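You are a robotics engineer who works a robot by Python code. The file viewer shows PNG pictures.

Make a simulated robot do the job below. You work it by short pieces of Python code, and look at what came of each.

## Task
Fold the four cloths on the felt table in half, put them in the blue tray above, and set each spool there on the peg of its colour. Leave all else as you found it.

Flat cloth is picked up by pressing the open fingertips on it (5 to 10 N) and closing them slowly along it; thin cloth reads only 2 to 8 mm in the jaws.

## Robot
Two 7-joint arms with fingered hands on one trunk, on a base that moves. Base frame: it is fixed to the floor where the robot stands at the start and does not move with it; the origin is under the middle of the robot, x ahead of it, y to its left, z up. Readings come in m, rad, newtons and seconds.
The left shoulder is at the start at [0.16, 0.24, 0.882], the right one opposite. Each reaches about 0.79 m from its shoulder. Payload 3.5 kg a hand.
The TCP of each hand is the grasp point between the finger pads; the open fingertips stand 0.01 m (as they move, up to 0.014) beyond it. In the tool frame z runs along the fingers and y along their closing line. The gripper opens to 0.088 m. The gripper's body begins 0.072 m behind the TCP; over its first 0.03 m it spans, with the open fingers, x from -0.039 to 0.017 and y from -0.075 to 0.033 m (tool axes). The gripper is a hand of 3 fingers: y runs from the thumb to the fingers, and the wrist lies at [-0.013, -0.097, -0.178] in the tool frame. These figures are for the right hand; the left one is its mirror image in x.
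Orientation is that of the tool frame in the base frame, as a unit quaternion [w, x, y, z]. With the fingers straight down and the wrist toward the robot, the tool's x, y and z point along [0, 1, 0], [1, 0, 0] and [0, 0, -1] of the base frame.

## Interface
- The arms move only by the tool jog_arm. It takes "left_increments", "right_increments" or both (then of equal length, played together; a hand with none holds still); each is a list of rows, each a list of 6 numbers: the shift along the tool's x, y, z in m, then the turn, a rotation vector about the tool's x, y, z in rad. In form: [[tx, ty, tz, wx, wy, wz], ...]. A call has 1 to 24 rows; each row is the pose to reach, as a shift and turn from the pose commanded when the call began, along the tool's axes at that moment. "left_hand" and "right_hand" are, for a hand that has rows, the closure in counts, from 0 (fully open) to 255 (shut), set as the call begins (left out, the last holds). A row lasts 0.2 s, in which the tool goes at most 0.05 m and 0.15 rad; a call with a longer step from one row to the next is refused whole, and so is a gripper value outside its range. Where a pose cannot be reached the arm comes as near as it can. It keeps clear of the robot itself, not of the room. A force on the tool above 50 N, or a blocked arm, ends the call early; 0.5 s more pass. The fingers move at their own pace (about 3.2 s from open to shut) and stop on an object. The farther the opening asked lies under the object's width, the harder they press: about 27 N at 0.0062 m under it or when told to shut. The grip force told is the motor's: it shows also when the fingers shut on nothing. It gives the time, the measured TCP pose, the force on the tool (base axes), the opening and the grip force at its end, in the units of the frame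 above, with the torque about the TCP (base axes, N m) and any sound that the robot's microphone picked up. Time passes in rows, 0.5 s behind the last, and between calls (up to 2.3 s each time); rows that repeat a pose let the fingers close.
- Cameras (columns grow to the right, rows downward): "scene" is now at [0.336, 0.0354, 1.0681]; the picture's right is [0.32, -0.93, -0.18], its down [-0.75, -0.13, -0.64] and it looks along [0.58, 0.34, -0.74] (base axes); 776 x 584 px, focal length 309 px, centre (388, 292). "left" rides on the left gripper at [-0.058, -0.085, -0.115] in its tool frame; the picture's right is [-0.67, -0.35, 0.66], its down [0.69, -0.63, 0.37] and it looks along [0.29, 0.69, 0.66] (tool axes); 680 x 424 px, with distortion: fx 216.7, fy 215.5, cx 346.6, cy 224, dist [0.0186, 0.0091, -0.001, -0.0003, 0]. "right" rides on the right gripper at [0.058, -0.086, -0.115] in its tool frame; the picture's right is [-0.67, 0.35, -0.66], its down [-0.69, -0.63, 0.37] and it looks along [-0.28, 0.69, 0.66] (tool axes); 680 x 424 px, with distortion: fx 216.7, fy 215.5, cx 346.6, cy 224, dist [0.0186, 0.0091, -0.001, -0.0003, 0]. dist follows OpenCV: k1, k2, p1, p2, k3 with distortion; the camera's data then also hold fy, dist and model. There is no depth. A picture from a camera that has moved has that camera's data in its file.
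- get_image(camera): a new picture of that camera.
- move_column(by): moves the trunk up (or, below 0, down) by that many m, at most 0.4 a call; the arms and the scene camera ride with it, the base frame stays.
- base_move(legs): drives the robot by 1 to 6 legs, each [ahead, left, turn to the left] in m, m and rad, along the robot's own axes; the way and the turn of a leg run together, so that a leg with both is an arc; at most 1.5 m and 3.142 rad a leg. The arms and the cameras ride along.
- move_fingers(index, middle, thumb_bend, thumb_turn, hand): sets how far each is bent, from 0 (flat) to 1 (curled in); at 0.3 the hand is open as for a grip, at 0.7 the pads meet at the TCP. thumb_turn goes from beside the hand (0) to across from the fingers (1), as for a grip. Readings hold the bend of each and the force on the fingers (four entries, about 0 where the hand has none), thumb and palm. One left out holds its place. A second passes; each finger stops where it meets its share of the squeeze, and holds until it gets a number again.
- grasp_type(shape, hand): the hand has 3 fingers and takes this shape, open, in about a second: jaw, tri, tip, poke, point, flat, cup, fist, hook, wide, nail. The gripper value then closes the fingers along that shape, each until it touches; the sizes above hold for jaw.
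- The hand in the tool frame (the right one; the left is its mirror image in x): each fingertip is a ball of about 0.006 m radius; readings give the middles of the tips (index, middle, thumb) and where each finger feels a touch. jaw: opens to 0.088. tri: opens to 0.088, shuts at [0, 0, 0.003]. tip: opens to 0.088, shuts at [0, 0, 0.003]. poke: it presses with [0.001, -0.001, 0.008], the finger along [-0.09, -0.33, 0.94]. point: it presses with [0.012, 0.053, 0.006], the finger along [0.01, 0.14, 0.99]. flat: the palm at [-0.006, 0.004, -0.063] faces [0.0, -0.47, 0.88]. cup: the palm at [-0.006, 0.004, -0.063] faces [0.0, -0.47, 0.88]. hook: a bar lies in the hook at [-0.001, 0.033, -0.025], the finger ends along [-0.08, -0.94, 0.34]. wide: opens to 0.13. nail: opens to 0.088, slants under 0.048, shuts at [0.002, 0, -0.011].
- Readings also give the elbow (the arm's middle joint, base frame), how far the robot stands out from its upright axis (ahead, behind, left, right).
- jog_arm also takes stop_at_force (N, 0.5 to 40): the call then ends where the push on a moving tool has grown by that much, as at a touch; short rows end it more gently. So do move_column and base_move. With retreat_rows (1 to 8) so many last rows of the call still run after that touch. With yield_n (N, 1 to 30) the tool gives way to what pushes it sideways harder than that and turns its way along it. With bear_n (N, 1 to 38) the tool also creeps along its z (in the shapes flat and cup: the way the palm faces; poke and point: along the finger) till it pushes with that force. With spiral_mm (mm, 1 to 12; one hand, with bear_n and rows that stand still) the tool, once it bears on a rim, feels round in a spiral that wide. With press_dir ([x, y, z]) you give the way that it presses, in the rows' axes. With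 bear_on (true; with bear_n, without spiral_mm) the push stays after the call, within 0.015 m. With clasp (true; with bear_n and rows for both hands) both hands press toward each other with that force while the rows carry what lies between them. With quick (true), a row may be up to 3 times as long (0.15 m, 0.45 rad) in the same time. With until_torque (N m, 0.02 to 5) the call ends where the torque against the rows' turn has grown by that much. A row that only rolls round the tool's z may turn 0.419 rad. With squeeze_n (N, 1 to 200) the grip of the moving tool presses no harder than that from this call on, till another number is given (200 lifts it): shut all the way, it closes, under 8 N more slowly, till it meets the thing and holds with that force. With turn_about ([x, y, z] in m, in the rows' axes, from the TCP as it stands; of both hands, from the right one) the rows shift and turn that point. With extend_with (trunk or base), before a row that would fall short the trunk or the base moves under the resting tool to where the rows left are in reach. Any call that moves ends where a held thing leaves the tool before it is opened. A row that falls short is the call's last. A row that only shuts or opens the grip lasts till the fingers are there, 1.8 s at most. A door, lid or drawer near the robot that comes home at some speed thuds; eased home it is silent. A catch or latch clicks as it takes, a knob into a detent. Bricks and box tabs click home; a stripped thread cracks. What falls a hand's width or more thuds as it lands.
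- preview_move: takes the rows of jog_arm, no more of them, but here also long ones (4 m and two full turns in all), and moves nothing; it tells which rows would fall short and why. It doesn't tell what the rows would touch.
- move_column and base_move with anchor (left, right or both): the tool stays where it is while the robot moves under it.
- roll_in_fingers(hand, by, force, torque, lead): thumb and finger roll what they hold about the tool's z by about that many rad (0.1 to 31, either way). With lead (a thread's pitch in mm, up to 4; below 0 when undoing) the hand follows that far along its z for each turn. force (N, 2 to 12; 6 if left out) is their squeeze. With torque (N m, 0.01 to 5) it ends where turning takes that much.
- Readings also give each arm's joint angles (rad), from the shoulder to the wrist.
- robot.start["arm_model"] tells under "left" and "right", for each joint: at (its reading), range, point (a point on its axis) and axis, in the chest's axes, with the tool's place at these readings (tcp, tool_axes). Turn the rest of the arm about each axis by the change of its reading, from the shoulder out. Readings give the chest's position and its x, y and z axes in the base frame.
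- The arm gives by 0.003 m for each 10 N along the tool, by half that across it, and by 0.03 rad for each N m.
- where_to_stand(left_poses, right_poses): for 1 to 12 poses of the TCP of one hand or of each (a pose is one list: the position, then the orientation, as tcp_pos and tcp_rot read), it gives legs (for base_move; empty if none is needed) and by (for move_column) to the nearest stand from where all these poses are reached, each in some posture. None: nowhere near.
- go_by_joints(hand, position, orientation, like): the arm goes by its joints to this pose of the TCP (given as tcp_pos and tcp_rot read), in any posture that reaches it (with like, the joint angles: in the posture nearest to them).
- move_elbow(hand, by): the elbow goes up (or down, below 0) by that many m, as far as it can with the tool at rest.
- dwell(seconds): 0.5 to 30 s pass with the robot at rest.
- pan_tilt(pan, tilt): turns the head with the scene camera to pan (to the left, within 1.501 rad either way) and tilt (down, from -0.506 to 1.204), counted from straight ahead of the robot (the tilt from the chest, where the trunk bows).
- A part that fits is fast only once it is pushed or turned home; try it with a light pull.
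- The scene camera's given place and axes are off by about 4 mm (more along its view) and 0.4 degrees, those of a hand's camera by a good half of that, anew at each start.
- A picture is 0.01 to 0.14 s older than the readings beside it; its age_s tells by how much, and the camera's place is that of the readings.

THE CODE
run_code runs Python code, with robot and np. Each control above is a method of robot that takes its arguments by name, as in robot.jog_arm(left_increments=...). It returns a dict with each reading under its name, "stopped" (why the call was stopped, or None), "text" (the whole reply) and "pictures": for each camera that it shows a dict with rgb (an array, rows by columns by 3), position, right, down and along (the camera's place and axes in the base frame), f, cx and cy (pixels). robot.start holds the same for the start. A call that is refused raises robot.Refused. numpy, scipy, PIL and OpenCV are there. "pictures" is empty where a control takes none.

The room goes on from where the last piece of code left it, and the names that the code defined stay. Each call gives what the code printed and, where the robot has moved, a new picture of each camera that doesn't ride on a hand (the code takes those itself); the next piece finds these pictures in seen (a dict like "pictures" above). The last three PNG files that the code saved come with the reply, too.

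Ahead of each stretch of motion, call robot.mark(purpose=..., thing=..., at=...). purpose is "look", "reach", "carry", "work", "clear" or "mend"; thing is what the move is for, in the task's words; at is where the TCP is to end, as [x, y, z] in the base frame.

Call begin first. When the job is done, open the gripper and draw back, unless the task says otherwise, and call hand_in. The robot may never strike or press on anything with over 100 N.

Request:
begin()

```text
The code runs in /workdir/runs/start0.
time_s: 0.0
left_tcp_pos: [0.4439, 0.3143, 0.979]
left_tcp_rot: [0.001, 0.707, 0.707, -0.001]
left_force: [0.0, 0.0, 0.0]
left_wrist_torque: [0.0, 0.0, 0.0]
left_gripper_width: 0.0878
left_grip_force: 0.1
left_shape: jaw
left_bend: [0.3, 0.3, 0.3, 0.97]
left_finger forces: [0.1, 0.0, 0.1, 0.0, 0.0, 0.2]
left_fingertips: [[-0.0044, 0.049, 0.0021], [0.0099, 0.0496, 0.0028], [0.0001, -0.0498, 0.0005]]
left_joint angles: [0.503, 1.88, 0.981, 2.1, 2.628, -2.217, 1.644]
left_elbow: [0.219, 0.518, 0.985]
right_tcp_pos: [0.4697, -0.0147, 1.0271]
right_tcp_rot: [0.0, 0.707, 0.707, -0.001]
right_force: [0.0, 0.0, 0.0]
right_wrist_torque: [0.0, 0.0, 0.0]
right_gripper_width: 0.0876
right_grip_force: 0.0
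right_shape: jaw
right_bend: [0.3, 0.3, 0.3, 0.97]
right_finger forces: [0.0, 0.0, 0.0, 0.0, 0.0, 0.0]
right_fingertips: [[0.0044, 0.0492, 0.0017], [-0.0084, 0.05, 0.0027], [0.0001, -0.0492, 0.0014]]
right_joint angles: [2.697, 0.885, -1.079, 1.824, -2.41, 2.477, -2.567]
right_elbow: [0.399, -0.295, 1.106]
trunk travel left (down, up): [-0.015, 0.44]
robot x, y, heading: [-0.0003, 0.003, -0.002]
stands out: [0.53, 0.25, 0.59, 0.36]
chest position: [0.1203, 0.0011, 0.9024]
chest axes: [[0.8732, -0.0006, -0.4873], [0.0, 1.0, -0.0012], [0.4873, 0.0011, 0.8732]]
head pan, tilt: [0.37, 0.377]
at 0 s; pictures: scene
```

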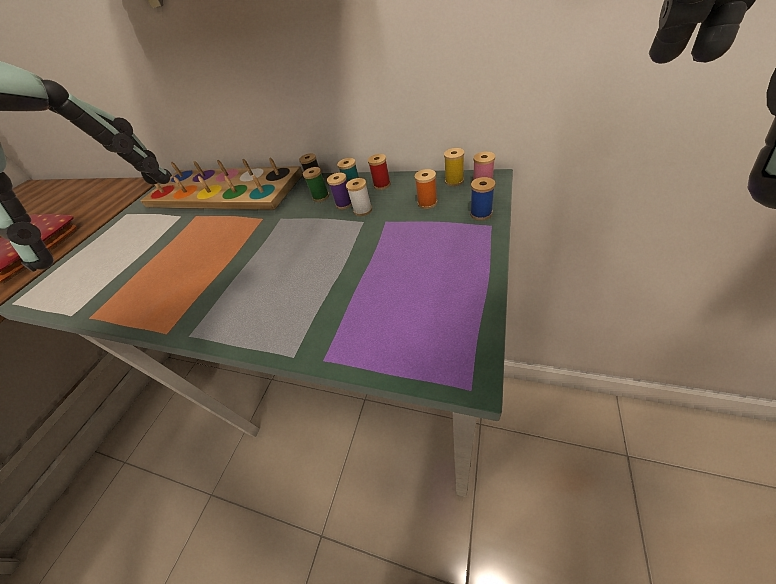

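```python
import numpy as np, cv2, json
from PIL import Image
s=robot.start
for k,v in s.items():
    if k not in('pictures','text'): print(k, v)
print({k:(v if k!='rgb' else v.shape) for k,v in s['pictures']['scene'].items()})
print([m for m in dir(robot) if not m.startswith('_')])
im=s['pictures']['scene']['rgb']
Image.fromarray(im).resize((1552,1168),Image.LANCZOS).save('s0.png')
for c in ('left','right'):
    r=robot.get_image(camera=c)
    p=r['pictures'][c]
    print({k:(v if k!='rgb' else v.shape) for k,v in p.items()})
    Image.fromarray(p['rgb']).resize((1360,848),Image.LANCZOS).save(c+'0.png')
```

```text
stopped None
time_s 0.0
left_tcp_pos [0.4439, 0.3143, 0.979]
left_tcp_rot [0.001, 0.707, 0.707, -0.001]
left_force [0.0, 0.0, 0.0]
left_wrist_torque [0.0, 0.0, 0.0]
left_gripper_width 0.0878
left_grip_force 0.1
left_shape jaw
left_bend [0.3, 0.3, 0.3, 0.97]
left_finger forces [0.1, 0.0, 0.1, 0.0, 0.0, 0.2]
left_fingertips [[-0.0044, 0.049, 0.0021], [0.0099, 0.0496, 0.0028], [0.0001, -0.0498, 0.0005]]
left_joint angles [0.503, 1.88, 0.981, 2.1, 2.628, -2.217, 1.644]
left_elbow [0.219, 0.518, 0.985]
right_tcp_pos [0.4697, -0.0147, 1.0271]
right_tcp_rot [0.0, 0.707, 0.707, -0.001]
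right_force [0.0, 0.0, 0.0]
right_wrist_torque [0.0, 0.0, 0.0]
right_gripper_width 0.0876
right_grip_force 0.0
right_shape jaw
right_bend [0.3, 0.3, 0.3, 0.97]
right_finger forces [0.0, 0.0, 0.0, 0.0, 0.0, 0.0]
right_fingertips [[0.0044, 0.0492, 0.0017], [-0.0084, 0.05, 0.0027], [0.0001, -0.0492, 0.0014]]
right_joint angles [2.697, 0.885, -1.079, 1.824, -2.41, 2.477, -2.567]
right_elbow [0.399, -0.295, 1.106]
trunk travel left (down, up) [-0.015, 0.44]
robot x, y, heading [-0.0003, 0.003, -0.002]
stands out [0.53, 0.25, 0.59, 0.36]
chest position [0.1203, 0.0011, 0.9024]
chest axes [[0.8732, -0.0006, -0.4873], [0.0, 1.0, -0.0012], [0.4873, 0.0011, 0.8732]]
head pan, tilt [0.37, 0.377]
arm_model {'left': {'at': [0.50353, 1.8792, 0.98122, 2.09928, 2.62864, -2.21587, 1.64375], 'range': [[-1.15192, 2.96706], [-0.40143, 2.56563], [-2.56563, 2.56563], [0.03491, 2.51327], [-2.86234, 2.86234], [-2.86234, 2.86234], [-3.00197, 3.00197]], 'point': [[0.0351, 0.1719, -0.0003], [0.0447, 0.2386, 0.0022], [0.0441, 0.3247, 0.0296], [0.0452, 0.5168, 0.121], [0.053, 0.4684, 0.2035], [0.0673, 0.3243, 0.3332], [0.1177, 0.3244, 0.3112]], 'axis': [[0.002, -0.955, -0.2965], [0.8737, -0.1426, 0.4651], [0.0061, -0.9528, -0.3035], [0.9967, 0.0305, -0.0758], [-0.0735, 0.7413, -0.6672], [-0.8039, 0.0628, -0.5914], [-0.9165, -0.0015, 0.4]], 'slides': [False, False, False, False, False, False, False], 'tcp': [0.239, 0.3119, 0.2259], 'tool_axes': [[-0.0012, 1.0, 0.001], [0.871, 0.0006, 0.4913], [0.4913, 0.0015, -0.871]]}, 'right': {'at': [2.69636, 0.88488, -1.07879, 1.82387, -2.411, 2.47645, -2.5672], 'range': [[-1.15192, 2.96706], [-0.40143, 2.56563], [-2.56563, 2.56563], [0.03491, 2.51327], [-2.86234, 2.86234], [-2.86234, 2.86234], [-3.00197, 3.00197]], 'point': [[0.0353, -0.1741, -0.0006], [0.0438,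 -0.2303, 0.0356], [0.0758, -0.2579, 0.1154], [0.1443, -0.2966, 0.3131], [0.1251, -0.2128, 0.3555], [0.0665, -0.0301, 0.3872], [0.1169, -0.0301, 0.3651]], 'axis': [[-0.0009, -0.9557, 0.2945], [0.9046, -0.1263, -0.407], [0.3549, -0.3057, 0.8835], [-0.9088, -0.3345, 0.2493], [-0.3011, 0.9396, 0.1628], [0.2687, 0.7278, -0.631], [0.9161, 0.0014, -0.4009]], 'slides': [False, False, False, False, False, False, False], 'tcp': [0.2382, -0.0172, 0.2797], 'tool_axes': [[-0.0012, 1.0, 0.0007], [0.8715, 0.0007, 0.4904], [0.4904, 0.0012, -0.8715]]}}
{'position': array([0.336 , 0.0354, 1.0681]), 'right': array([ 0.3163, -0.9323, -0.1754]), 'down': array([-0.7527, -0.1341, -0.6445]), 'along': array([ 0.5774,  0.3359, -0.7442]), 'f': 309.3, 'cx': 388.0, 'cy': 292.0, 'age_s': 0.035, 'rgb': (584, 776, 3)}
['Refused', 'start']
{'position': array([0.3586, 0.2561, 1.093 ]), 'right': array([-0.3476, -0.6708, -0.6552]), 'down': array([-0.6288,  0.6851, -0.3677]), 'along': array([ 0.6955,  0.2841, -0.66  ]), 'f': 216.7, 'cx': 346.6, 'cy': 224.0, 'fy': 215.5, 'dist': array([ 0.0186,  0.0091, -0.001 , -0.0003,  0.    ]), 'model': 'radial', 'age_s': 0.038, 'rgb': (424, 680, 3)}
{'position': array([0.3839, 0.0435, 1.1422]), 'right': array([ 0.3485, -0.6687,  0.6569]), 'down': array([-0.629 , -0.6864, -0.365 ]), 'along': array([ 0.6949, -0.286 , -0.6598]), 'f': 216.7, 'cx': 346.6, 'cy': 224.0, 'fy': 215.5, 'dist': array([ 0.0186,  0.0091, -0.001 , -0.0003,  0.    ]), 'model': 'radial', 'age_s': 0.039, 'rgb': (424, 680, 3)}
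at 0 s; pictures: s0.png, left0.png, right0.png
```

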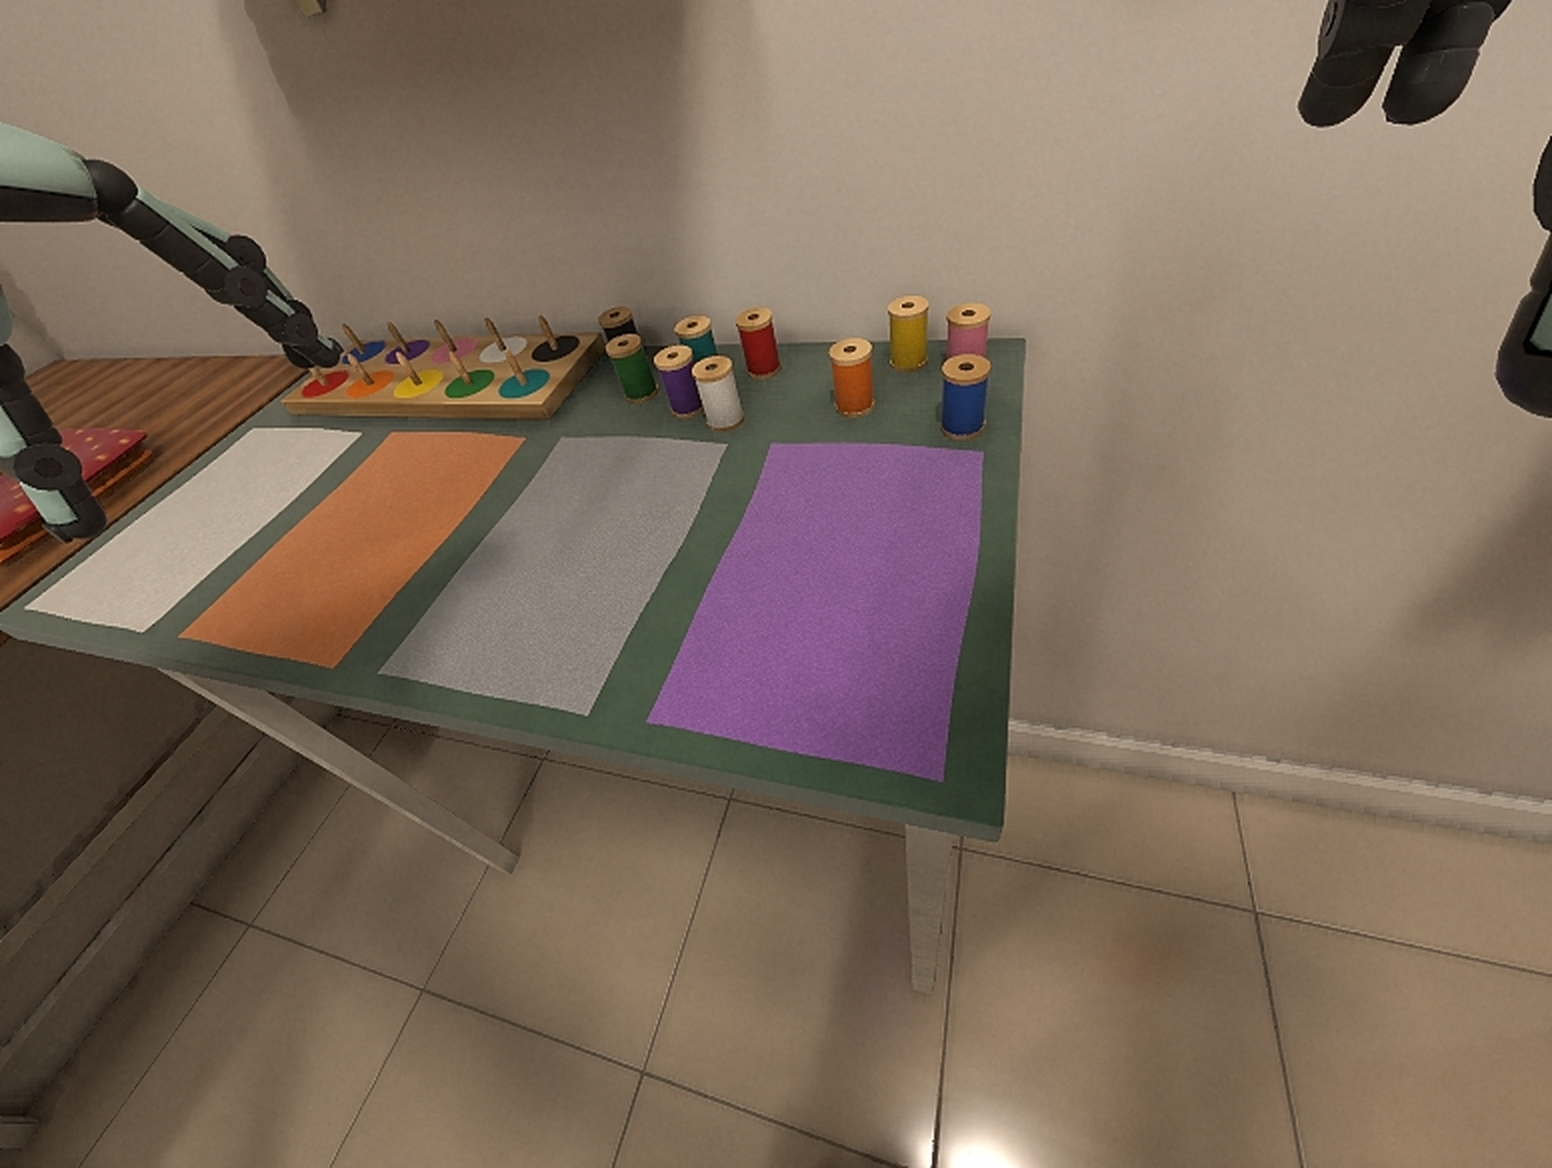

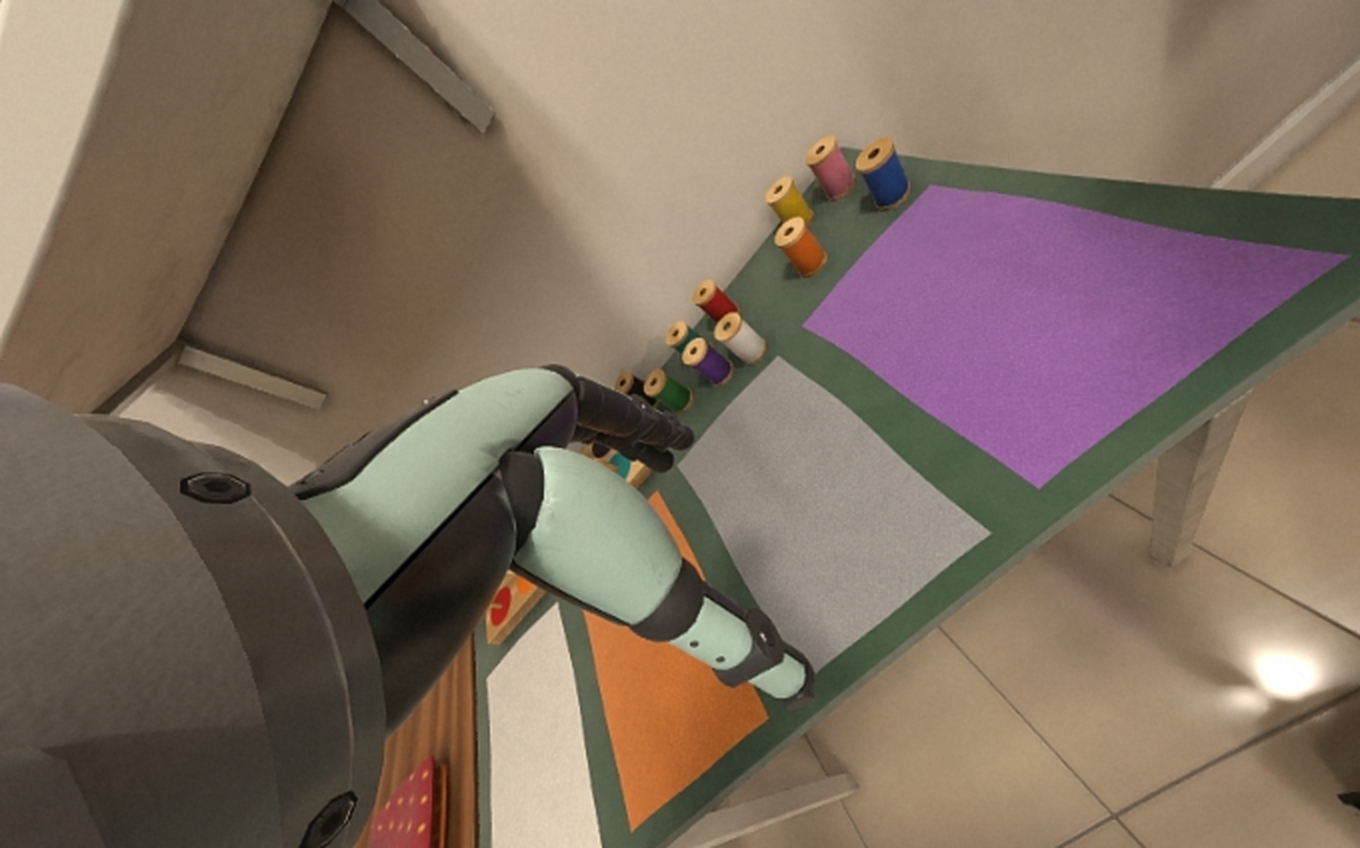

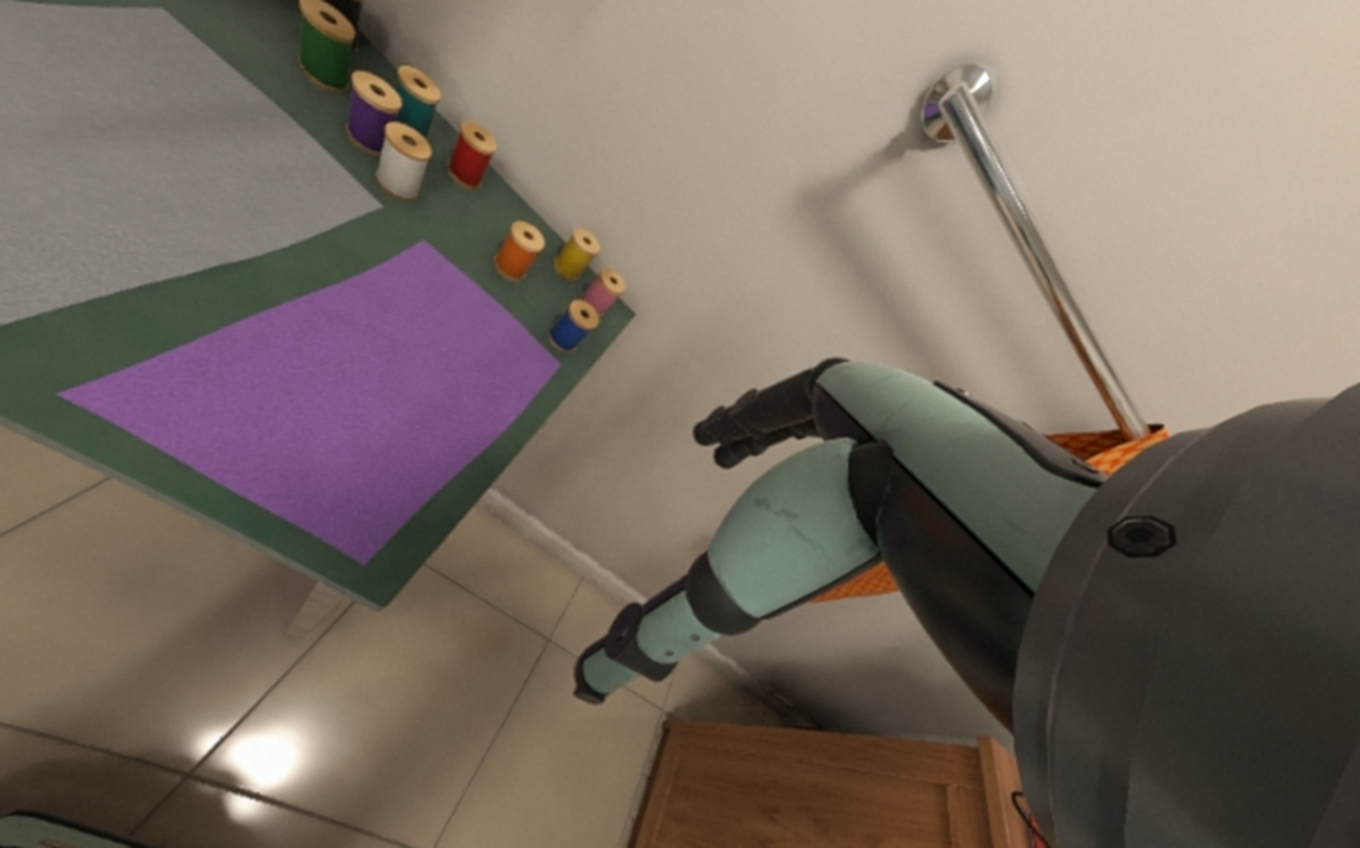

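```python
from scipy.spatial.transform import Rotation as Rot
from scipy.optimize import least_squares
import pickle
np.set_printoptions(precision=4,suppress=True,linewidth=160)
P={}
P['s0']=robot.start['pictures']['scene']
P['l0']=robot.get_image(camera='left')['pictures']['left']
P['r0']=robot.get_image(camera='right')['pictures']['right']
def Kof(p):
    return np.array([[p['f'],0,p['cx']],[0,p.get('fy',p['f']),p['cy']],[0,0,1.]])
def Rof(p):
    M=np.stack([p['right'],p['down'],p['along']],1); u,_,vt=np.linalg.svd(M); return u@vt
def ray(p,uv):
    uv=np.array(uv,float).reshape(-1,1,2)
    d=p.get('dist',None)
    n=cv2.undistortPoints(uv,Kof(p),None if d is None else np.array(d,float)).reshape(-1,2)
    v=np.c_[n,np.ones(len(n))]@Rof(p).T
    v/=np.linalg.norm(v,axis=1)[:,None]
    return v if len(v)>1 else v[0]
def proj(p,X):
    X=np.array(X,float).reshape(-1,3)
    c=(X-p['position'])@Rof(p)
    d=p.get('dist',None)
    uv,_=cv2.projectPoints(c,np.zeros(3),np.zeros(3),Kof(p),None if d is None else np.array(d,float))
    uv=uv.reshape(-1,2)
    return uv if len(uv)>1 else uv[0]
def onz(p,uv,z):
    v=ray(p,uv); o=np.array(p['position'])
    if v.ndim==1: return o+v*(z-o[2])/v[2]
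    return o+v*((z-o[2])/v[:,2])[:,None]
def tri(*obs):
    A=np.zeros((3,3));b=np.zeros(3)
    for p,uv in obs:
        v=ray(p,uv);M=np.eye(3)-np.outer(v,v);A+=M;b+=M@p['position']
    X=np.linalg.solve(A,b)
    return X,[np.round(proj(p,X)-np.array(uv),1) for p,uv in obs]
def h(u,v): return ((u+.5)/2-.5,(v+.5)/2-.5)
print('purple near right',tri((P['s0'],h(943,780)),(P['l0'],h(1350,256)),(P['r0'],h(364,565))))
print('purple near left',tri((P['s0'],h(647,721)),(P['l0'],h(1040,489)),(P['r0'],h(58,395))))
print('purple far left',tri((P['s0'],h(771,444)),(P['l0'],h(803,326)),(P['r0'],h(425,240))))
print('purple far right',tri((P['s0'],h(984,452)),(P['l0'],h(930,185)),(P['r0'],h(561,365))))
print('grey far right',tri((P['s0'],h(728,445)),(P['l0'],h(778,356)),(P['r0'],h(384,207))))
print('table far right',tri((P['s0'],h(1025,338)),(P['r0'],h(635,313))))
print('table near right',tri((P['s0'],h(1002,826)),(P['r0'],h(383,606))))
print('blue top',tri((P['s0'],h(966,366)),(P['l0'],h(875,156)),(P['r0'],h(583,315))))
print('orange top',tri((P['s0'],h(851,349)),(P['l0'],h(790,231)),(P['r0'],h(527,236))))
print('white top',tri((P['s0'],h(713,365)),(P['l0'],h(728,326)),(P['r0'],h(408,141))))
print('bracket',tri((P['s0'],h(315,12)),(P['l0'],h(325,402))))
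```

```text
purple near right (array([0.4608, 0.0501, 0.7787]), [array([-2.3, -1.9]), array([0.3, 0.7]), array([1.4, 1.5])])
purple near left (array([0.4532, 0.2096, 0.7788]), [array([-2.8, -0.4]), array([-0.5, -0. ]), array([4.8, 2.5])])
purple far left (array([0.7026, 0.2226, 0.7776]), [array([-2.1, -1.5]), array([-0.3,  0.3]), array([1.4, 2.7])])
purple far right (array([0.7116, 0.0623, 0.776 ]), [array([-2.6, -2.2]), array([0.3, 1. ]), array([1.3, 1.9])])
grey far right (array([0.6994, 0.26  , 0.776 ]), [array([-2.4, -1.3]), array([-0.1,  0.3]), array([2.1, 2.9])])
table far right (array([0.8973, 0.0495, 0.7566]), [array([-3.4, -0.1]), array([1.4, 1.7])])
table near right (array([0.451 , 0.022 , 0.7625]), [array([-3.3, -0.8]), array([1.8, 1.2])])
blue top (array([0.7373, 0.0813, 0.8259]), [array([-3.1, -0.9]), array([-0. ,  0.3]), array([1.5, 2. ])])
orange top (array([0.7563, 0.1682, 0.8277]), [array([-3.2, -1.2]), array([0.1, 0.5]), array([2. , 2.6])])
white top (array([0.7275, 0.2723, 0.8286]), [array([-3.4, -0.3]), array([-0.1, -0.1]), array([3.1, 3.4])])
bracket (array([0.8722, 0.6327, 1.0581]), [array([0.4, 1.1]), array([-0.7, -0.4])])
at 0 s; pictures: none, as the robot has not moved
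```

```python
robot.mark(purpose="look",thing="blue tray",at=[0.444,0.314,0.979])
r=robot.pan_tilt(pan=0.8,tilt=-0.35)
print(r['text'])
P['s1']=robot.get_image(camera='scene')['pictures']['scene']
def show(p,name,scale=2,box=None):
    im=Image.fromarray(p['rgb'] if isinstance(p,dict) else p)
    if box: im=im.crop(box)
    im.resize((int(im.width*scale),int(im.height*scale)),Image.LANCZOS).save(name+'.png')
show(P['s1'],'s1')
```

```text
time_s: 1.4
left_tcp_pos: [0.4436, 0.3144, 0.9792]
left_tcp_rot: [0.0, 0.707, 0.707, -0.001]
left_force: [0.2, -0.3, 0.0]
left_wrist_torque: [0.08, -0.08, -0.02]
left_gripper_width: 0.0878
left_grip_force: 0.0
left_shape: jaw
left_bend: [0.3, 0.3, 0.3, 0.97]
left_finger forces: [0.0, 0.0, 0.0, 0.0, 0.0, 0.0]
left_fingertips: [[-0.0044, 0.049, 0.0021], [0.0099, 0.0496, 0.0028], [0.0001, -0.0498, 0.0005]]
left_joint angles: [0.504, 1.878, 0.983, 2.098, 2.632, -2.218, 1.646]
left_elbow: [0.219, 0.518, 0.985]
right_tcp_pos: [0.4695, -0.0145, 1.0271]
right_tcp_rot: [0.0, 0.707, 0.707, -0.001]
right_force: [-0.5, -0.1, 0.4]
right_wrist_torque: [-0.02, -0.04, -0.01]
right_gripper_width: 0.0876
right_grip_force: 0.1
right_shape: jaw
right_bend: [0.3, 0.3, 0.3, 0.97]
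right_finger forces: [0.0, 0.0, 0.0, 0.0, 0.1, 0.0]
right_fingertips: [[0.0044, 0.0492, 0.0017], [-0.0084, 0.05, 0.0027], [0.0001, -0.0492, 0.0014]]
right_joint angles: [2.698, 0.883, -1.08, 1.822, -2.41, 2.477, -2.567]
right_elbow: [0.399, -0.295, 1.106]
trunk travel left (down, up): [-0.015, 0.44]
robot x, y, heading: [-0.0003, 0.003, -0.002]
stands out: [0.53, 0.25, 0.59, 0.36]
chest position: [0.1203, 0.0011, 0.9024]
chest axes: [[0.8732, -0.0006, -0.4873], [0.0, 1.0, -0.0012], [0.4873, 0.0011, 0.8732]]
head pan, tilt: [0.747, -0.264]
cut short: leg 1
at 1 s; pictures: scene, s1.png
```

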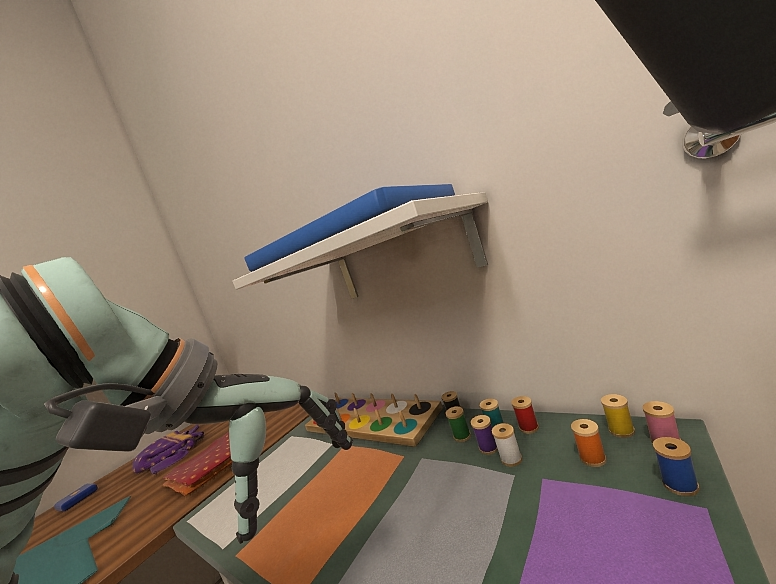

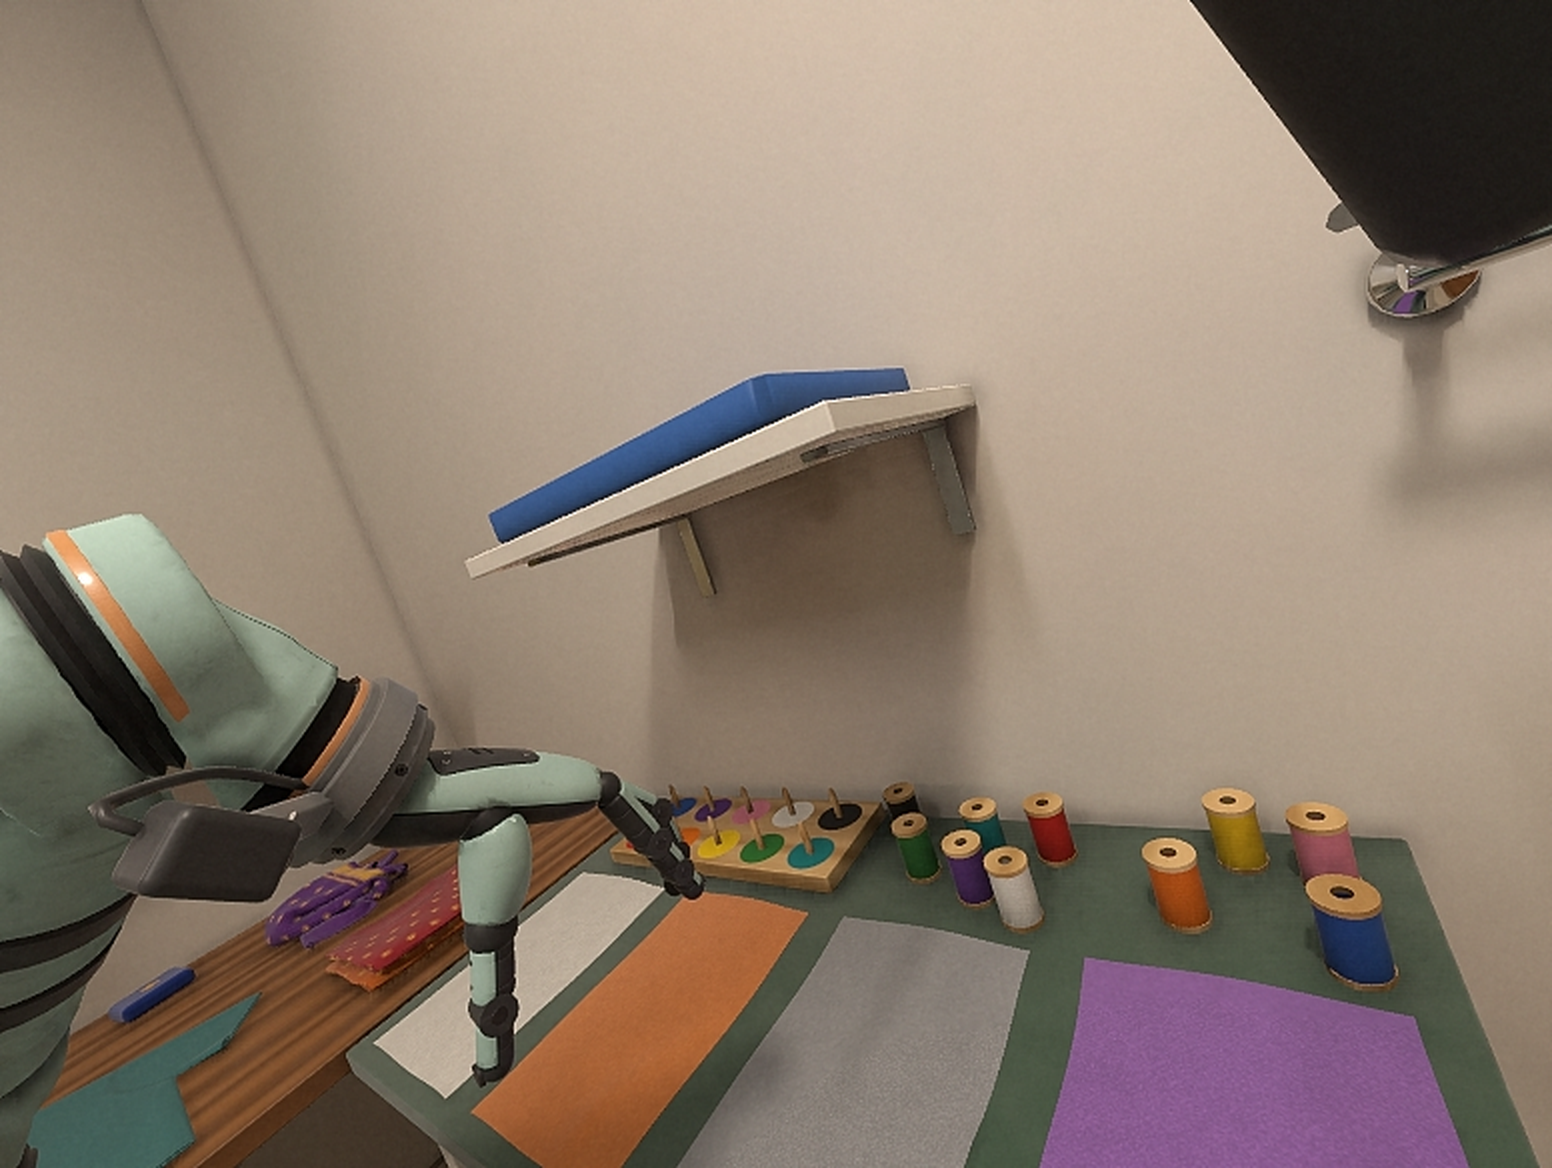

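```python
p=P['s1'];print({k:v for k,v in p.items() if k!='rgb'})
print('bracket R bottom',tri((p,h(965,532)),(P['l0'],h(490,127))))
print('bracket L bottom',tri((p,h(712,596)),(P['l0'],h(325,402)),(P['s0'],h(315,12))))
print('bracket R top',tri((p,h(932,430)),(P['l0'],h(350,0))))
print('blue top',tri((p,h(1343,892)),(P['l0'],h(875,156)),(P['r0'],h(583,315))))
print('purple far right',tri((p,h(1415,1017)),(P['l0'],h(930,185)),(P['r0'],h(561,365))))
zt=0.777
for n,c in dict(white=[(24,607),(143,631),(362,433),(251,428)],orange=[(180,635),(334,667),(526,438),(391,433)],grey=[(378,672),(589,715),(728,445),(561,437)],purple=[(647,721),(943,780),(984,452),(771,444)],table=[(0,620),(1002,826),(1025,338)]).items():
    print(n,onz(P['s0'],[h(*q) for q in c],zt))
def onx(p,uv,x):
    v=ray(p,uv); o=np.array(p['position']); return o+v*(x-o[0])/v[0]
for n,q in dict(shelf_back_right_top=(970,384),shelf_back_right_bot=(975,405),tray_back_right_top=(905,368)).items():
    print(n,onx(p,h(*q),0.87),onx(p,h(*q),0.85))
for n,q in dict(shelf_fr_top=(828,401),shelf_fl_top=(465,561),tray_fr_top=(757,376),tray_fl_top=(488,515)).items():
    print(n,[onx(p,h(*q),x) for x in (0.66,0.68,0.70)])
```

```text
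{'position': array([0.3401, 0.0569, 1.1324]), 'right': array([ 0.5937, -0.7337, -0.3304]), 'down': array([-0.3042,  0.1755, -0.9363]), 'along': array([ 0.745 ,  0.6564, -0.119 ]), 'f': 309.3, 'cx': 388.0, 'cy': 292.0, 'age_s': 0.027}
bracket R bottom (array([0.8747, 0.2921, 1.0557]), [array([-0.5, -1. ]), array([1.3, 0.8])])
bracket L bottom (array([0.8636, 0.6252, 1.0569]), [array([-0.3, -1.3]), array([ 0.6, -0.4]), array([0.2, 2.4])])
bracket R top (array([0.8701, 0.2918, 1.1532]), [array([-1.1, -1.7]), array([3.3, 2.2])])
blue top (array([0.7319, 0.0834, 0.8295]), [array([-2.7, -2.3]), array([0.2, 0.2]), array([0.2, 1.3])])
purple far right (array([0.7052, 0.0651, 0.7819]), [array([-2.7, -4.4]), array([0.6, 0.6]), array([-0.2,  1.1])])
white [[0.4228 0.8049 0.777 ]
 [0.4295 0.6435 0.777 ]
 [0.6774 0.6523 0.777 ]
 [0.6722 0.8181 0.777 ]]
orange [[0.4338 0.603  0.777 ]
 [0.4396 0.4423 0.777 ]
 [0.687  0.4521 0.777 ]
 [0.6806 0.615  0.777 ]]
grey [[0.4437 0.4051 0.777 ]
 [0.4496 0.2431 0.777 ]
 [0.6954 0.2539 0.777 ]
 [0.6916 0.4163 0.777 ]]
purple [[0.4542 0.2072 0.777 ]
 [0.4602 0.0479 0.777 ]
 [0.7058 0.0581 0.777 ]
 [0.7    0.2183 0.777 ]]
table [[0.4072 0.813  0.777 ]
 [0.4455 0.0199 0.777 ]
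 [0.8601 0.0431 0.777 ]]
shelf_back_right_top [0.87   0.2474 1.1742] [0.85   0.2402 1.1726]
shelf_back_right_bot [0.87   0.2484 1.1566] [0.85   0.2412 1.1556]
tray_back_right_top [0.87   0.2975 1.2085] [0.85   0.2884 1.2057]
shelf_fr_top [array([0.66  , 0.2533, 1.1799]), array([0.68  , 0.2656, 1.1828]), array([0.7   , 0.2779, 1.1858])]
shelf_fl_top [array([0.66  , 0.7695, 1.1904]), array([0.68 , 0.814, 1.194]), array([0.7   , 0.8585, 1.1976])]
tray_fr_top [array([0.66  , 0.2964, 1.2123]), array([0.68  , 0.3113, 1.2173]), array([0.7   , 0.3263, 1.2223])]
tray_fl_top [array([0.66  , 0.6804, 1.2218]), array([0.68  , 0.7193, 1.2273]), array([0.7   , 0.7583, 1.2329])]
at 1 s; pictures: none, as the robot has not moved
```

```python
import time
R0=np.array([[0,1,0],[1,0,0],[0,0,-1.]]).T
PSI=0.043
def Rt(yaw=0,tilt=0,roll=0):
    # yaw about base z (from the table's axes); tilt>0: fingers point forward; roll about the forward axis
    return Rot.from_euler('z',PSI+yaw).as_matrix()@Rot.from_euler('x',roll).as_matrix()@Rot.from_euler('y',-tilt).as_matrix()@R0
def q_of(R):
    x,y,z,w=Rot.from_matrix(R).as_quat(); return [w,x,y,z]
def R_of(q):
    return Rot.from_quat([q[1],q[2],q[3],q[0]]).as_matrix()
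def pose(p,R): return [float(a) for a in list(p)+q_of(R)]
print(Rt(0,0.5))
Rp=[pose([0.70,0.14,0.785],Rt()),pose([0.45,0.13,0.80],Rt(0,0.7)),pose([0.69,0.335,0.785],Rt()),pose([0.44,0.325,0.80],Rt(0,0.7)),pose([0.80,0.38,1.35],Rt(0,0.6)),pose([0.68,0.37,1.20],Rt(0,0.5))]
Lp=[pose([0.68,0.535,0.785],Rt()),pose([0.43,0.52,0.80],Rt(0,0.7)),pose([0.675,0.735,0.785],Rt()),pose([0.42,0.725,0.80],Rt(0,0.7)),pose([0.79,0.55,1.35],Rt(0,0.6)),pose([0.67,0.55,1.20],Rt(0,0.5))]
print(robot.where_to_stand(left_poses=Lp,right_poses=Rp))
print(robot.where_to_stand(left_poses=Lp[:4],right_poses=Rp[:4]))
show(P['l0'],'a',4,(380,70,680,270))
```

```text
[[-0.043   0.8768  0.479 ]
 [ 0.9991  0.0377  0.0206]
 [ 0.      0.4794 -0.8776]]
{'stopped': None, 'text': 'legs: [[0.15, 0.375, 0.0]]\nby: 0.2', 'legs': [[0.15, 0.375, 0.0]], 'by': 0.2, 'pictures': {}}
{'stopped': None, 'text': 'legs: [[0.15, 0.375, 0.0]]\nby: 0.2', 'legs': [[0.15, 0.375, 0.0]], 'by': 0.2, 'pictures': {}}
at 1 s; pictures: scene, a.png
```

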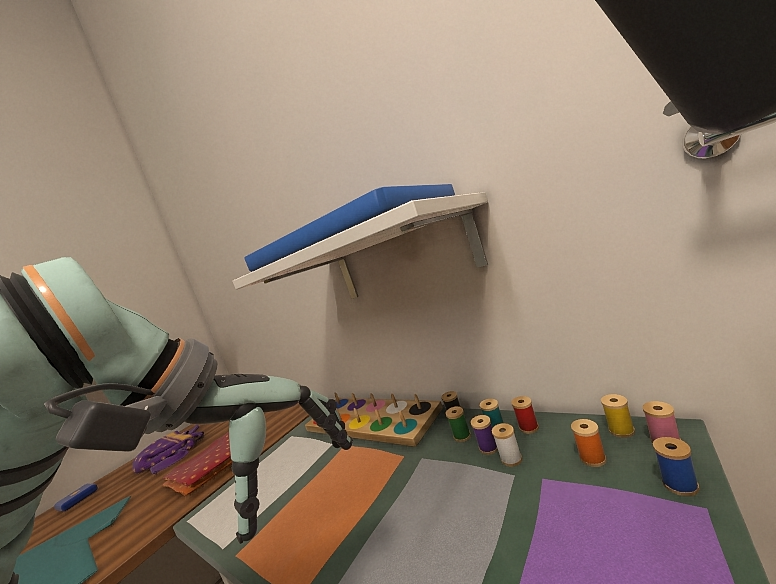

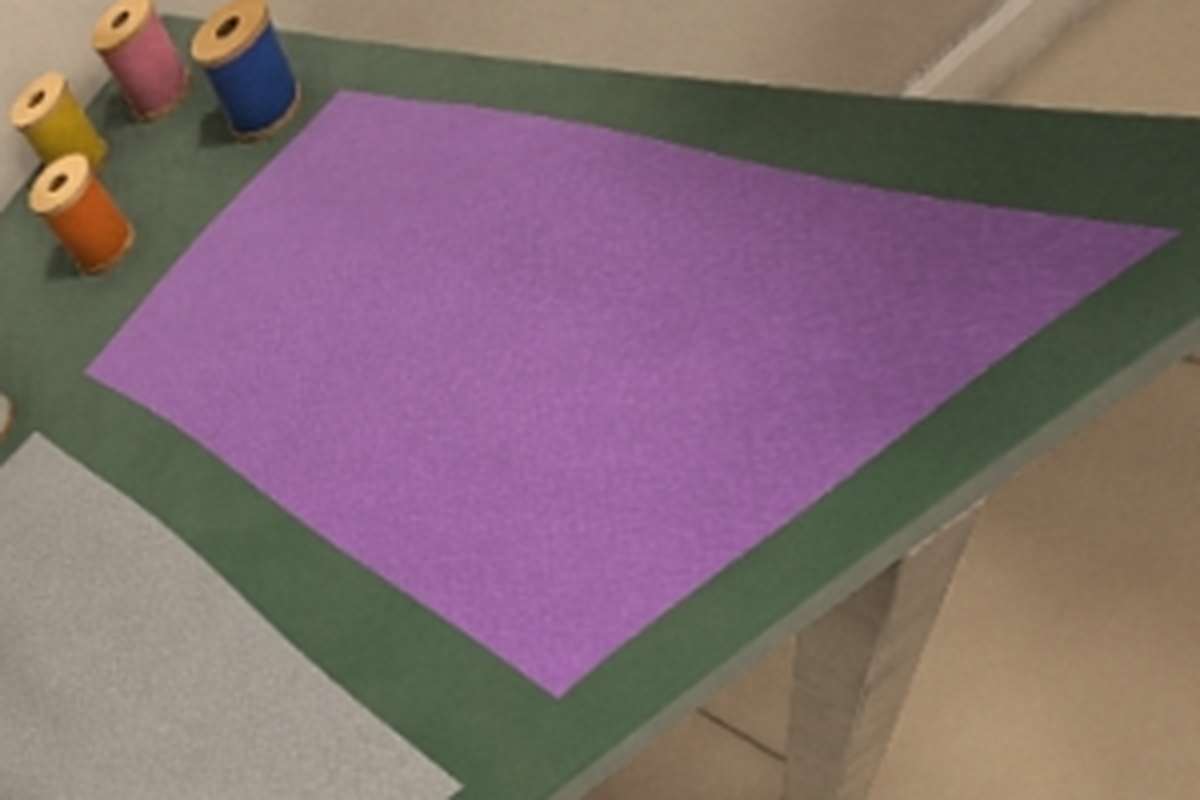

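```python
LOG=[]
def brief(r,hands=('left','right')):
    global S
    S=r; LOG.append({k:v for k,v in r.items() if k!='pictures'})
    print('t',r['time_s'],'stopped',r['stopped'],'base',r['robot x, y, heading'],'chest',r['chest position'])
    for hd in hands:
        print(' ',hd,'pos',r[hd+'_tcp_pos'],'rot',r[hd+'_tcp_rot'],'F',r[hd+'_force'],'w',r[hd+'_gripper_width'],'gf',r[hd+'_grip_force'],'elbow',r[hd+'_elbow'])
        print('    q',r[hd+'_joint angles'],'ff',r[hd+'_finger forces'],'tips',r[hd+'_fingertips'])
    std=('time_s','left_','right_','trunk travel','robot x','stands out','chest ','head pan')
    for l in r['text'].split('\n'):
        if not l.startswith(std) or 'touch' in l: print('  >',l)
    return r
robot.mark(purpose="reach",thing="cloths on the felt table",at=[0.444,0.314,0.979])
r=brief(robot.move_column(by=0.25,anchor='both'))
print(r['chest axes'],r['trunk travel left (down, up)'],r['stands out'])
robot.mark(purpose="look",thing="floor beside the felt table",at=[0.444,0.314,0.979])
r=brief(robot.pan_tilt(pan=1.0,tilt=0.75))
P['s2']=robot.get_image(camera='scene')['pictures']['scene']
print({k:v for k,v in P['s2'].items() if k!='rgb'})
show(P['s2'],'s2')
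```

```text
t 1.9 stopped None base [-0.0003, 0.003, -0.002] chest [0.1203, 0.0011, 0.9024]
  left pos [0.4436, 0.3144, 0.9792] rot [0.0, 0.707, 0.707, -0.001] F [0.1, -0.3, 0.0] w 0.0878 gf 0.0 elbow [0.219, 0.518, 0.985]
    q [0.504, 1.878, 0.983, 2.098, 2.632, -2.218, 1.646] ff [0.0, 0.0, 0.0, 0.0, 0.1, 0.1] tips [[-0.0044, 0.049, 0.0021], [0.0099, 0.0496, 0.0028], [0.0001, -0.0498, 0.0005]]
  right pos [0.4694, -0.0145, 1.0272] rot [0.0, 0.707, 0.707, -0.001] F [-0.5, -0.1, 0.4] w 0.0876 gf 0.1 elbow [0.399, -0.295, 1.106]
    q [2.698, 0.883, -1.08, 1.822, -2.41, 2.477, -2.567] ff [0.1, 0.1, 0.1, 0.0, 0.1, 0.1] tips [[0.0044, 0.0492, 0.0017], [-0.0084, 0.05, 0.0027], [0.0001, -0.0492, 0.0014]]
  > right hand out of reach, approached as far as the arm can: row 1
[[0.8732, -0.0006, -0.4873], [0.0, 1.0, -0.0012], [0.4873, 0.0011, 0.8732]] [-0.017, 0.437] [0.53, 0.25, 0.59, 0.36]
t 3.6 stopped None base [-0.0003, 0.003, -0.002] chest [0.1203, 0.0011, 0.9024]
  left pos [0.4436, 0.3144, 0.9792] rot [0.0, 0.707, 0.707, -0.001] F [0.1, -0.4, 0.1] w 0.0878 gf 0.1 elbow [0.219, 0.518, 0.985]
    q [0.504, 1.878, 0.983, 2.098, 2.632, -2.218, 1.646] ff [0.0, 0.1, 0.1, 0.0, 0.1, 0.0] tips [[-0.0044, 0.049, 0.0021], [0.0099, 0.0496, 0.0028], [0.0001, -0.0498, 0.0005]]
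  right pos [0.4695, -0.0145, 1.0272] rot [0.0, 0.707, 0.707, -0.001] F [-0.5, -0.1, 0.4] w 0.0876 gf 0.0 elbow [0.399, -0.295, 1.106]
    q [2.698, 0.885, -1.08, 1.822, -2.41, 2.477, -2.567] ff [0.1, 0.0, 0.0, 0.0, 0.0, 0.0] tips [[0.0044, 0.0492, 0.0017], [-0.0084, 0.05, 0.0027], [0.0001, -0.0492, 0.0014]]
{'position': array([0.2826, 0.0719, 1.0595]), 'right': array([ 0.7351, -0.5404, -0.4095]), 'down': array([-0.6779, -0.5741, -0.4592]), 'along': array([ 0.0131,  0.6151, -0.7883]), 'f': 309.3, 'cx': 388.0, 'cy': 292.0, 'age_s': 0.022}
at 4 s; pictures: scene, s2.png
```

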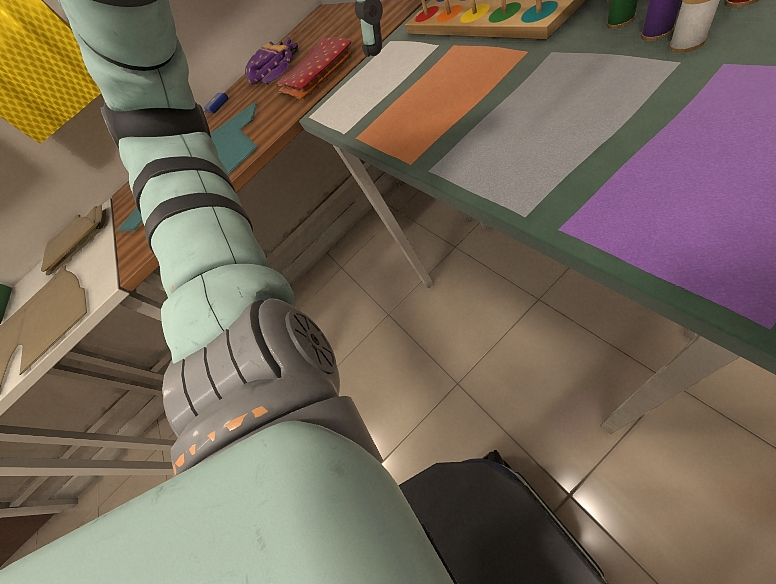

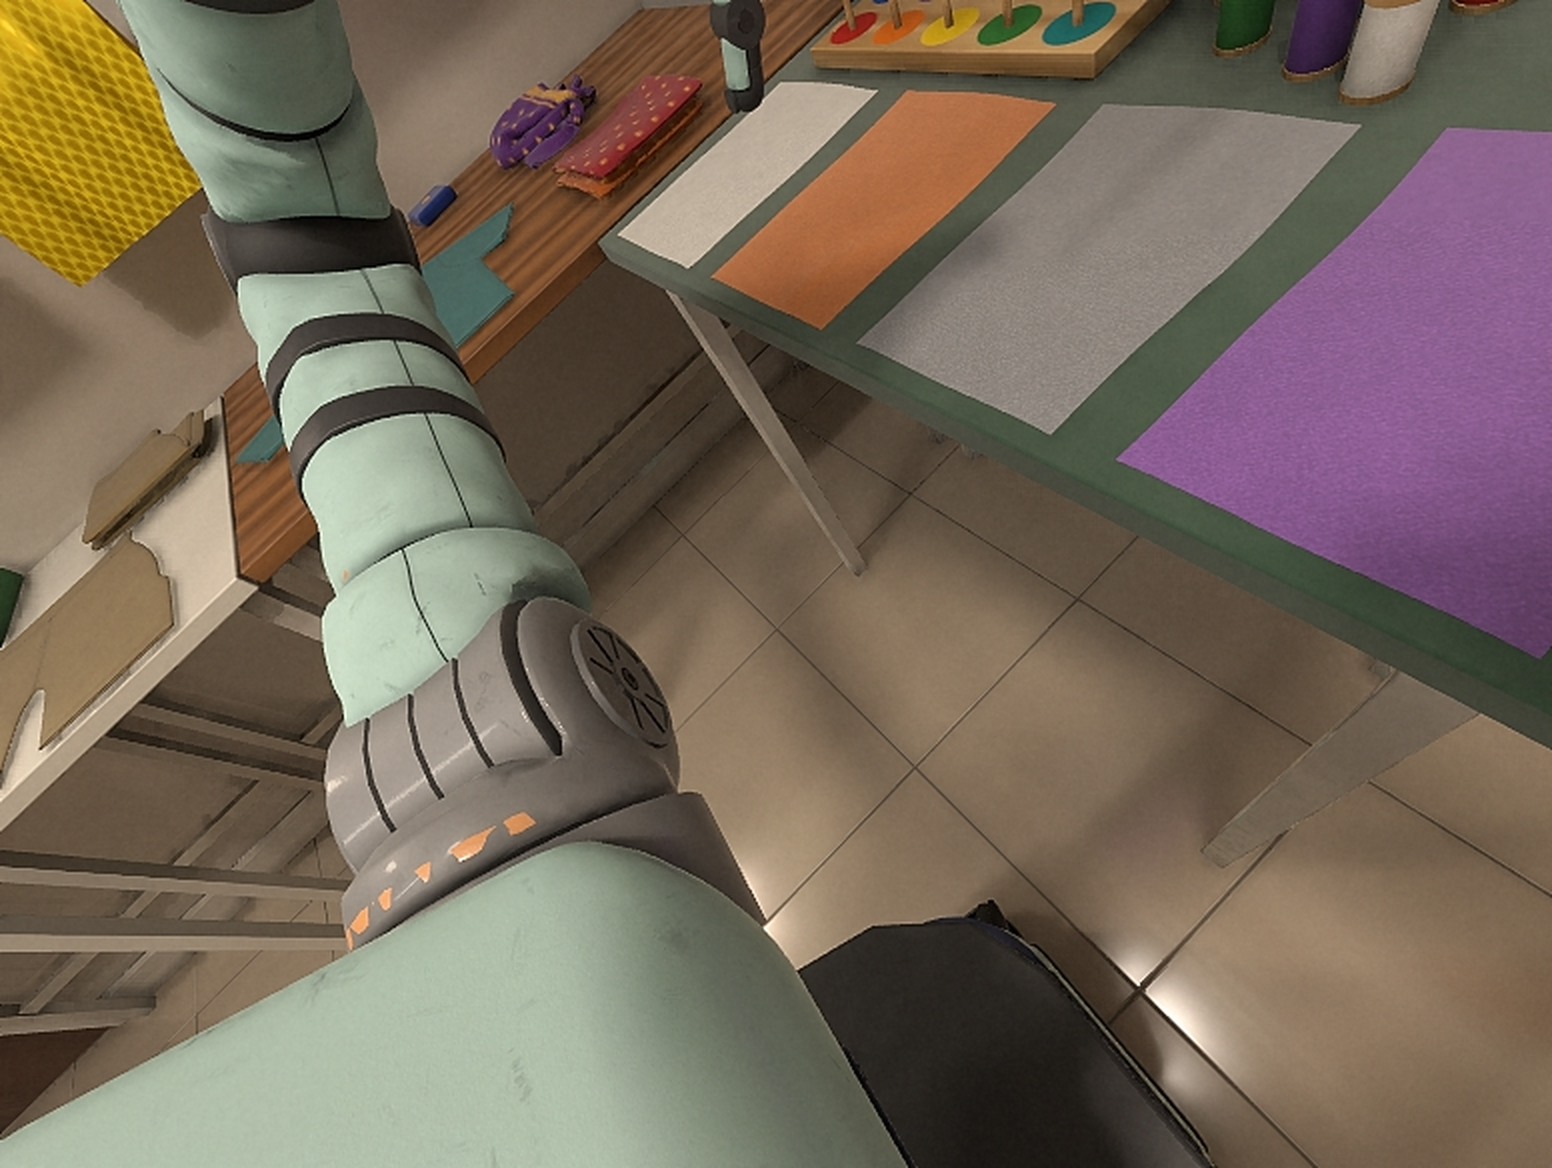

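```python
AM=robot.start['arm_model']
def chest_of(r):
    M=np.array(r['chest axes']).T; u,_,vt=np.linalg.svd(M); return np.array(r['chest position']),u@vt
def fk(hand,q,chest=None):
    m=AM[hand]; T=np.eye(4); pts=[];axs=[]
    for i in range(7):
        p=np.array(m['point'][i]);a=np.array(m['axis'][i]);a=a/np.linalg.norm(a)
        pts.append(T[:3,:3]@p+T[:3,3]);axs.append(T[:3,:3]@a)
        R=Rot.from_rotvec(a*(q[i]-m['at'][i])).as_matrix()
        G=np.eye(4);G[:3,:3]=R;G[:3,3]=p-R@p;T=T@G
    tcp=T[:3,:3]@np.array(m['tcp'])+T[:3,3]; R=T[:3,:3]@np.array(m['tool_axes']).T
    pts=np.array(pts);axs=np.array(axs)
    if chest is not None:
        c,C=chest; return C@tcp+c,C@R,pts@C.T+c,axs@C.T
    return tcp,R,pts,axs
for hd in('left','right'):
    t,R,pts,axs=fk(hd,S[hd+'_joint angles'],chest_of(S));print(hd,t,R,pts,sep='\n')
    print('zero',*fk(hd,np.zeros(7)),sep='\n')
def cur(hand,r=None):
    r=r or S
    return np.array(r[hand+'_tcp_pos']),R_of(r[hand+'_tcp_rot'])
def to_rows(start,poses):
    p0,R0_=start
    return [[float(x) for x in np.r_[R0_.T@(np.array(p)-p0),Rot.from_matrix(R0_.T@R).as_rotvec()]] for p,R in poses]
for tgt in ([0.50,-0.27,0.95],[0.50,-0.2,0.95]):
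    print(robot.preview_move(right_increments=to_rows(cur('right'),[(tgt,Rt(-PSI))]))['text'])
```

```text
left
[0.4387 0.3132 0.9833]
[[-0.0009  1.      0.0043]
 [ 1.      0.001  -0.0029]
 [-0.0029  0.0043 -1.    ]]
[[0.1508 0.173  0.8848]
 [0.1604 0.2397 0.8822]
 [0.1732 0.3258 0.9063]
 [0.2187 0.5181 0.9851]
 [0.2656 0.47   1.0536]
 [0.3411 0.3263 1.1606]
 [0.3743 0.3262 1.1168]]
zero
[ 0.0091  0.2273 -0.7877]
[[-0.0006  0.8016 -0.5978]
 [ 1.      0.0011  0.0004]
 [ 0.0009 -0.5978 -0.8016]]
[[ 0.0351  0.1719 -0.0003]
 [ 0.0351  0.2393 -0.0002]
 [ 0.0355  0.2394 -0.0906]
 [ 0.0654  0.2396 -0.3012]
 [ 0.0369  0.2397 -0.3928]
 [ 0.0378  0.2399 -0.5872]
 [ 0.0381  0.2399 -0.6422]]
[[ 0.002  -0.955  -0.2965]
 [ 1.      0.0005  0.0049]
 [-0.0049 -0.001   1.    ]
 [ 0.0005 -1.     -0.001 ]
 [-0.0049 -0.0009  1.    ]
 [-0.002  -0.8664  0.4994]
 [-0.0049 -0.0009  1.    ]]
right
[ 0.4646 -0.016   1.031 ]
[[ 0.0012  1.      0.0028]
 [ 1.     -0.0012  0.0005]
 [ 0.0005  0.0028 -1.    ]]
[[ 0.1508 -0.173   0.8849]
 [ 0.1759 -0.2292  0.9125]
 [ 0.2426 -0.2567  0.9667]
 [ 0.3986 -0.2952  1.1062]
 [ 0.4026 -0.2114  1.1525]
 [ 0.3671 -0.0286  1.2087]
 [ 0.4003 -0.0287  1.1648]]
zero
[ 0.0097 -0.2277 -0.7883]
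[[-0.0007  0.8015 -0.598 ]
 [ 1.      0.0013  0.0006]
 [ 0.0013 -0.598  -0.8015]]
[[ 0.0353 -0.1741 -0.0006]
 [ 0.0353 -0.2415 -0.0007]
 [ 0.0358 -0.2414 -0.091 ]
 [ 0.0657 -0.2411 -0.3017]
 [ 0.0373 -0.241  -0.3933]
 [ 0.0382 -0.2407 -0.5877]
 [ 0.0386 -0.2406 -0.6428]]
[[-0.0009 -0.9557  0.2945]
 [-1.     -0.0006 -0.005 ]
 [ 0.0049  0.0012 -1.    ]
 [ 0.0006 -1.     -0.0012]
 [ 0.0048  0.0012 -1.    ]
 [ 0.003  -0.8653 -0.5013]
 [ 0.0048  0.0013 -1.    ]]
every row is in reach
right fingertips at the last pose, as now bent (base frame): [[0.548, -0.266, 0.949], [0.549, -0.28, 0.948], [0.449, -0.271, 0.95]]
every row is in reach
right fingertips at the last pose, as now bent (base frame): [[0.548, -0.196, 0.949], [0.549, -0.21, 0.948], [0.449, -0.201, 0.95]]
at 4 s; pictures: scene
```

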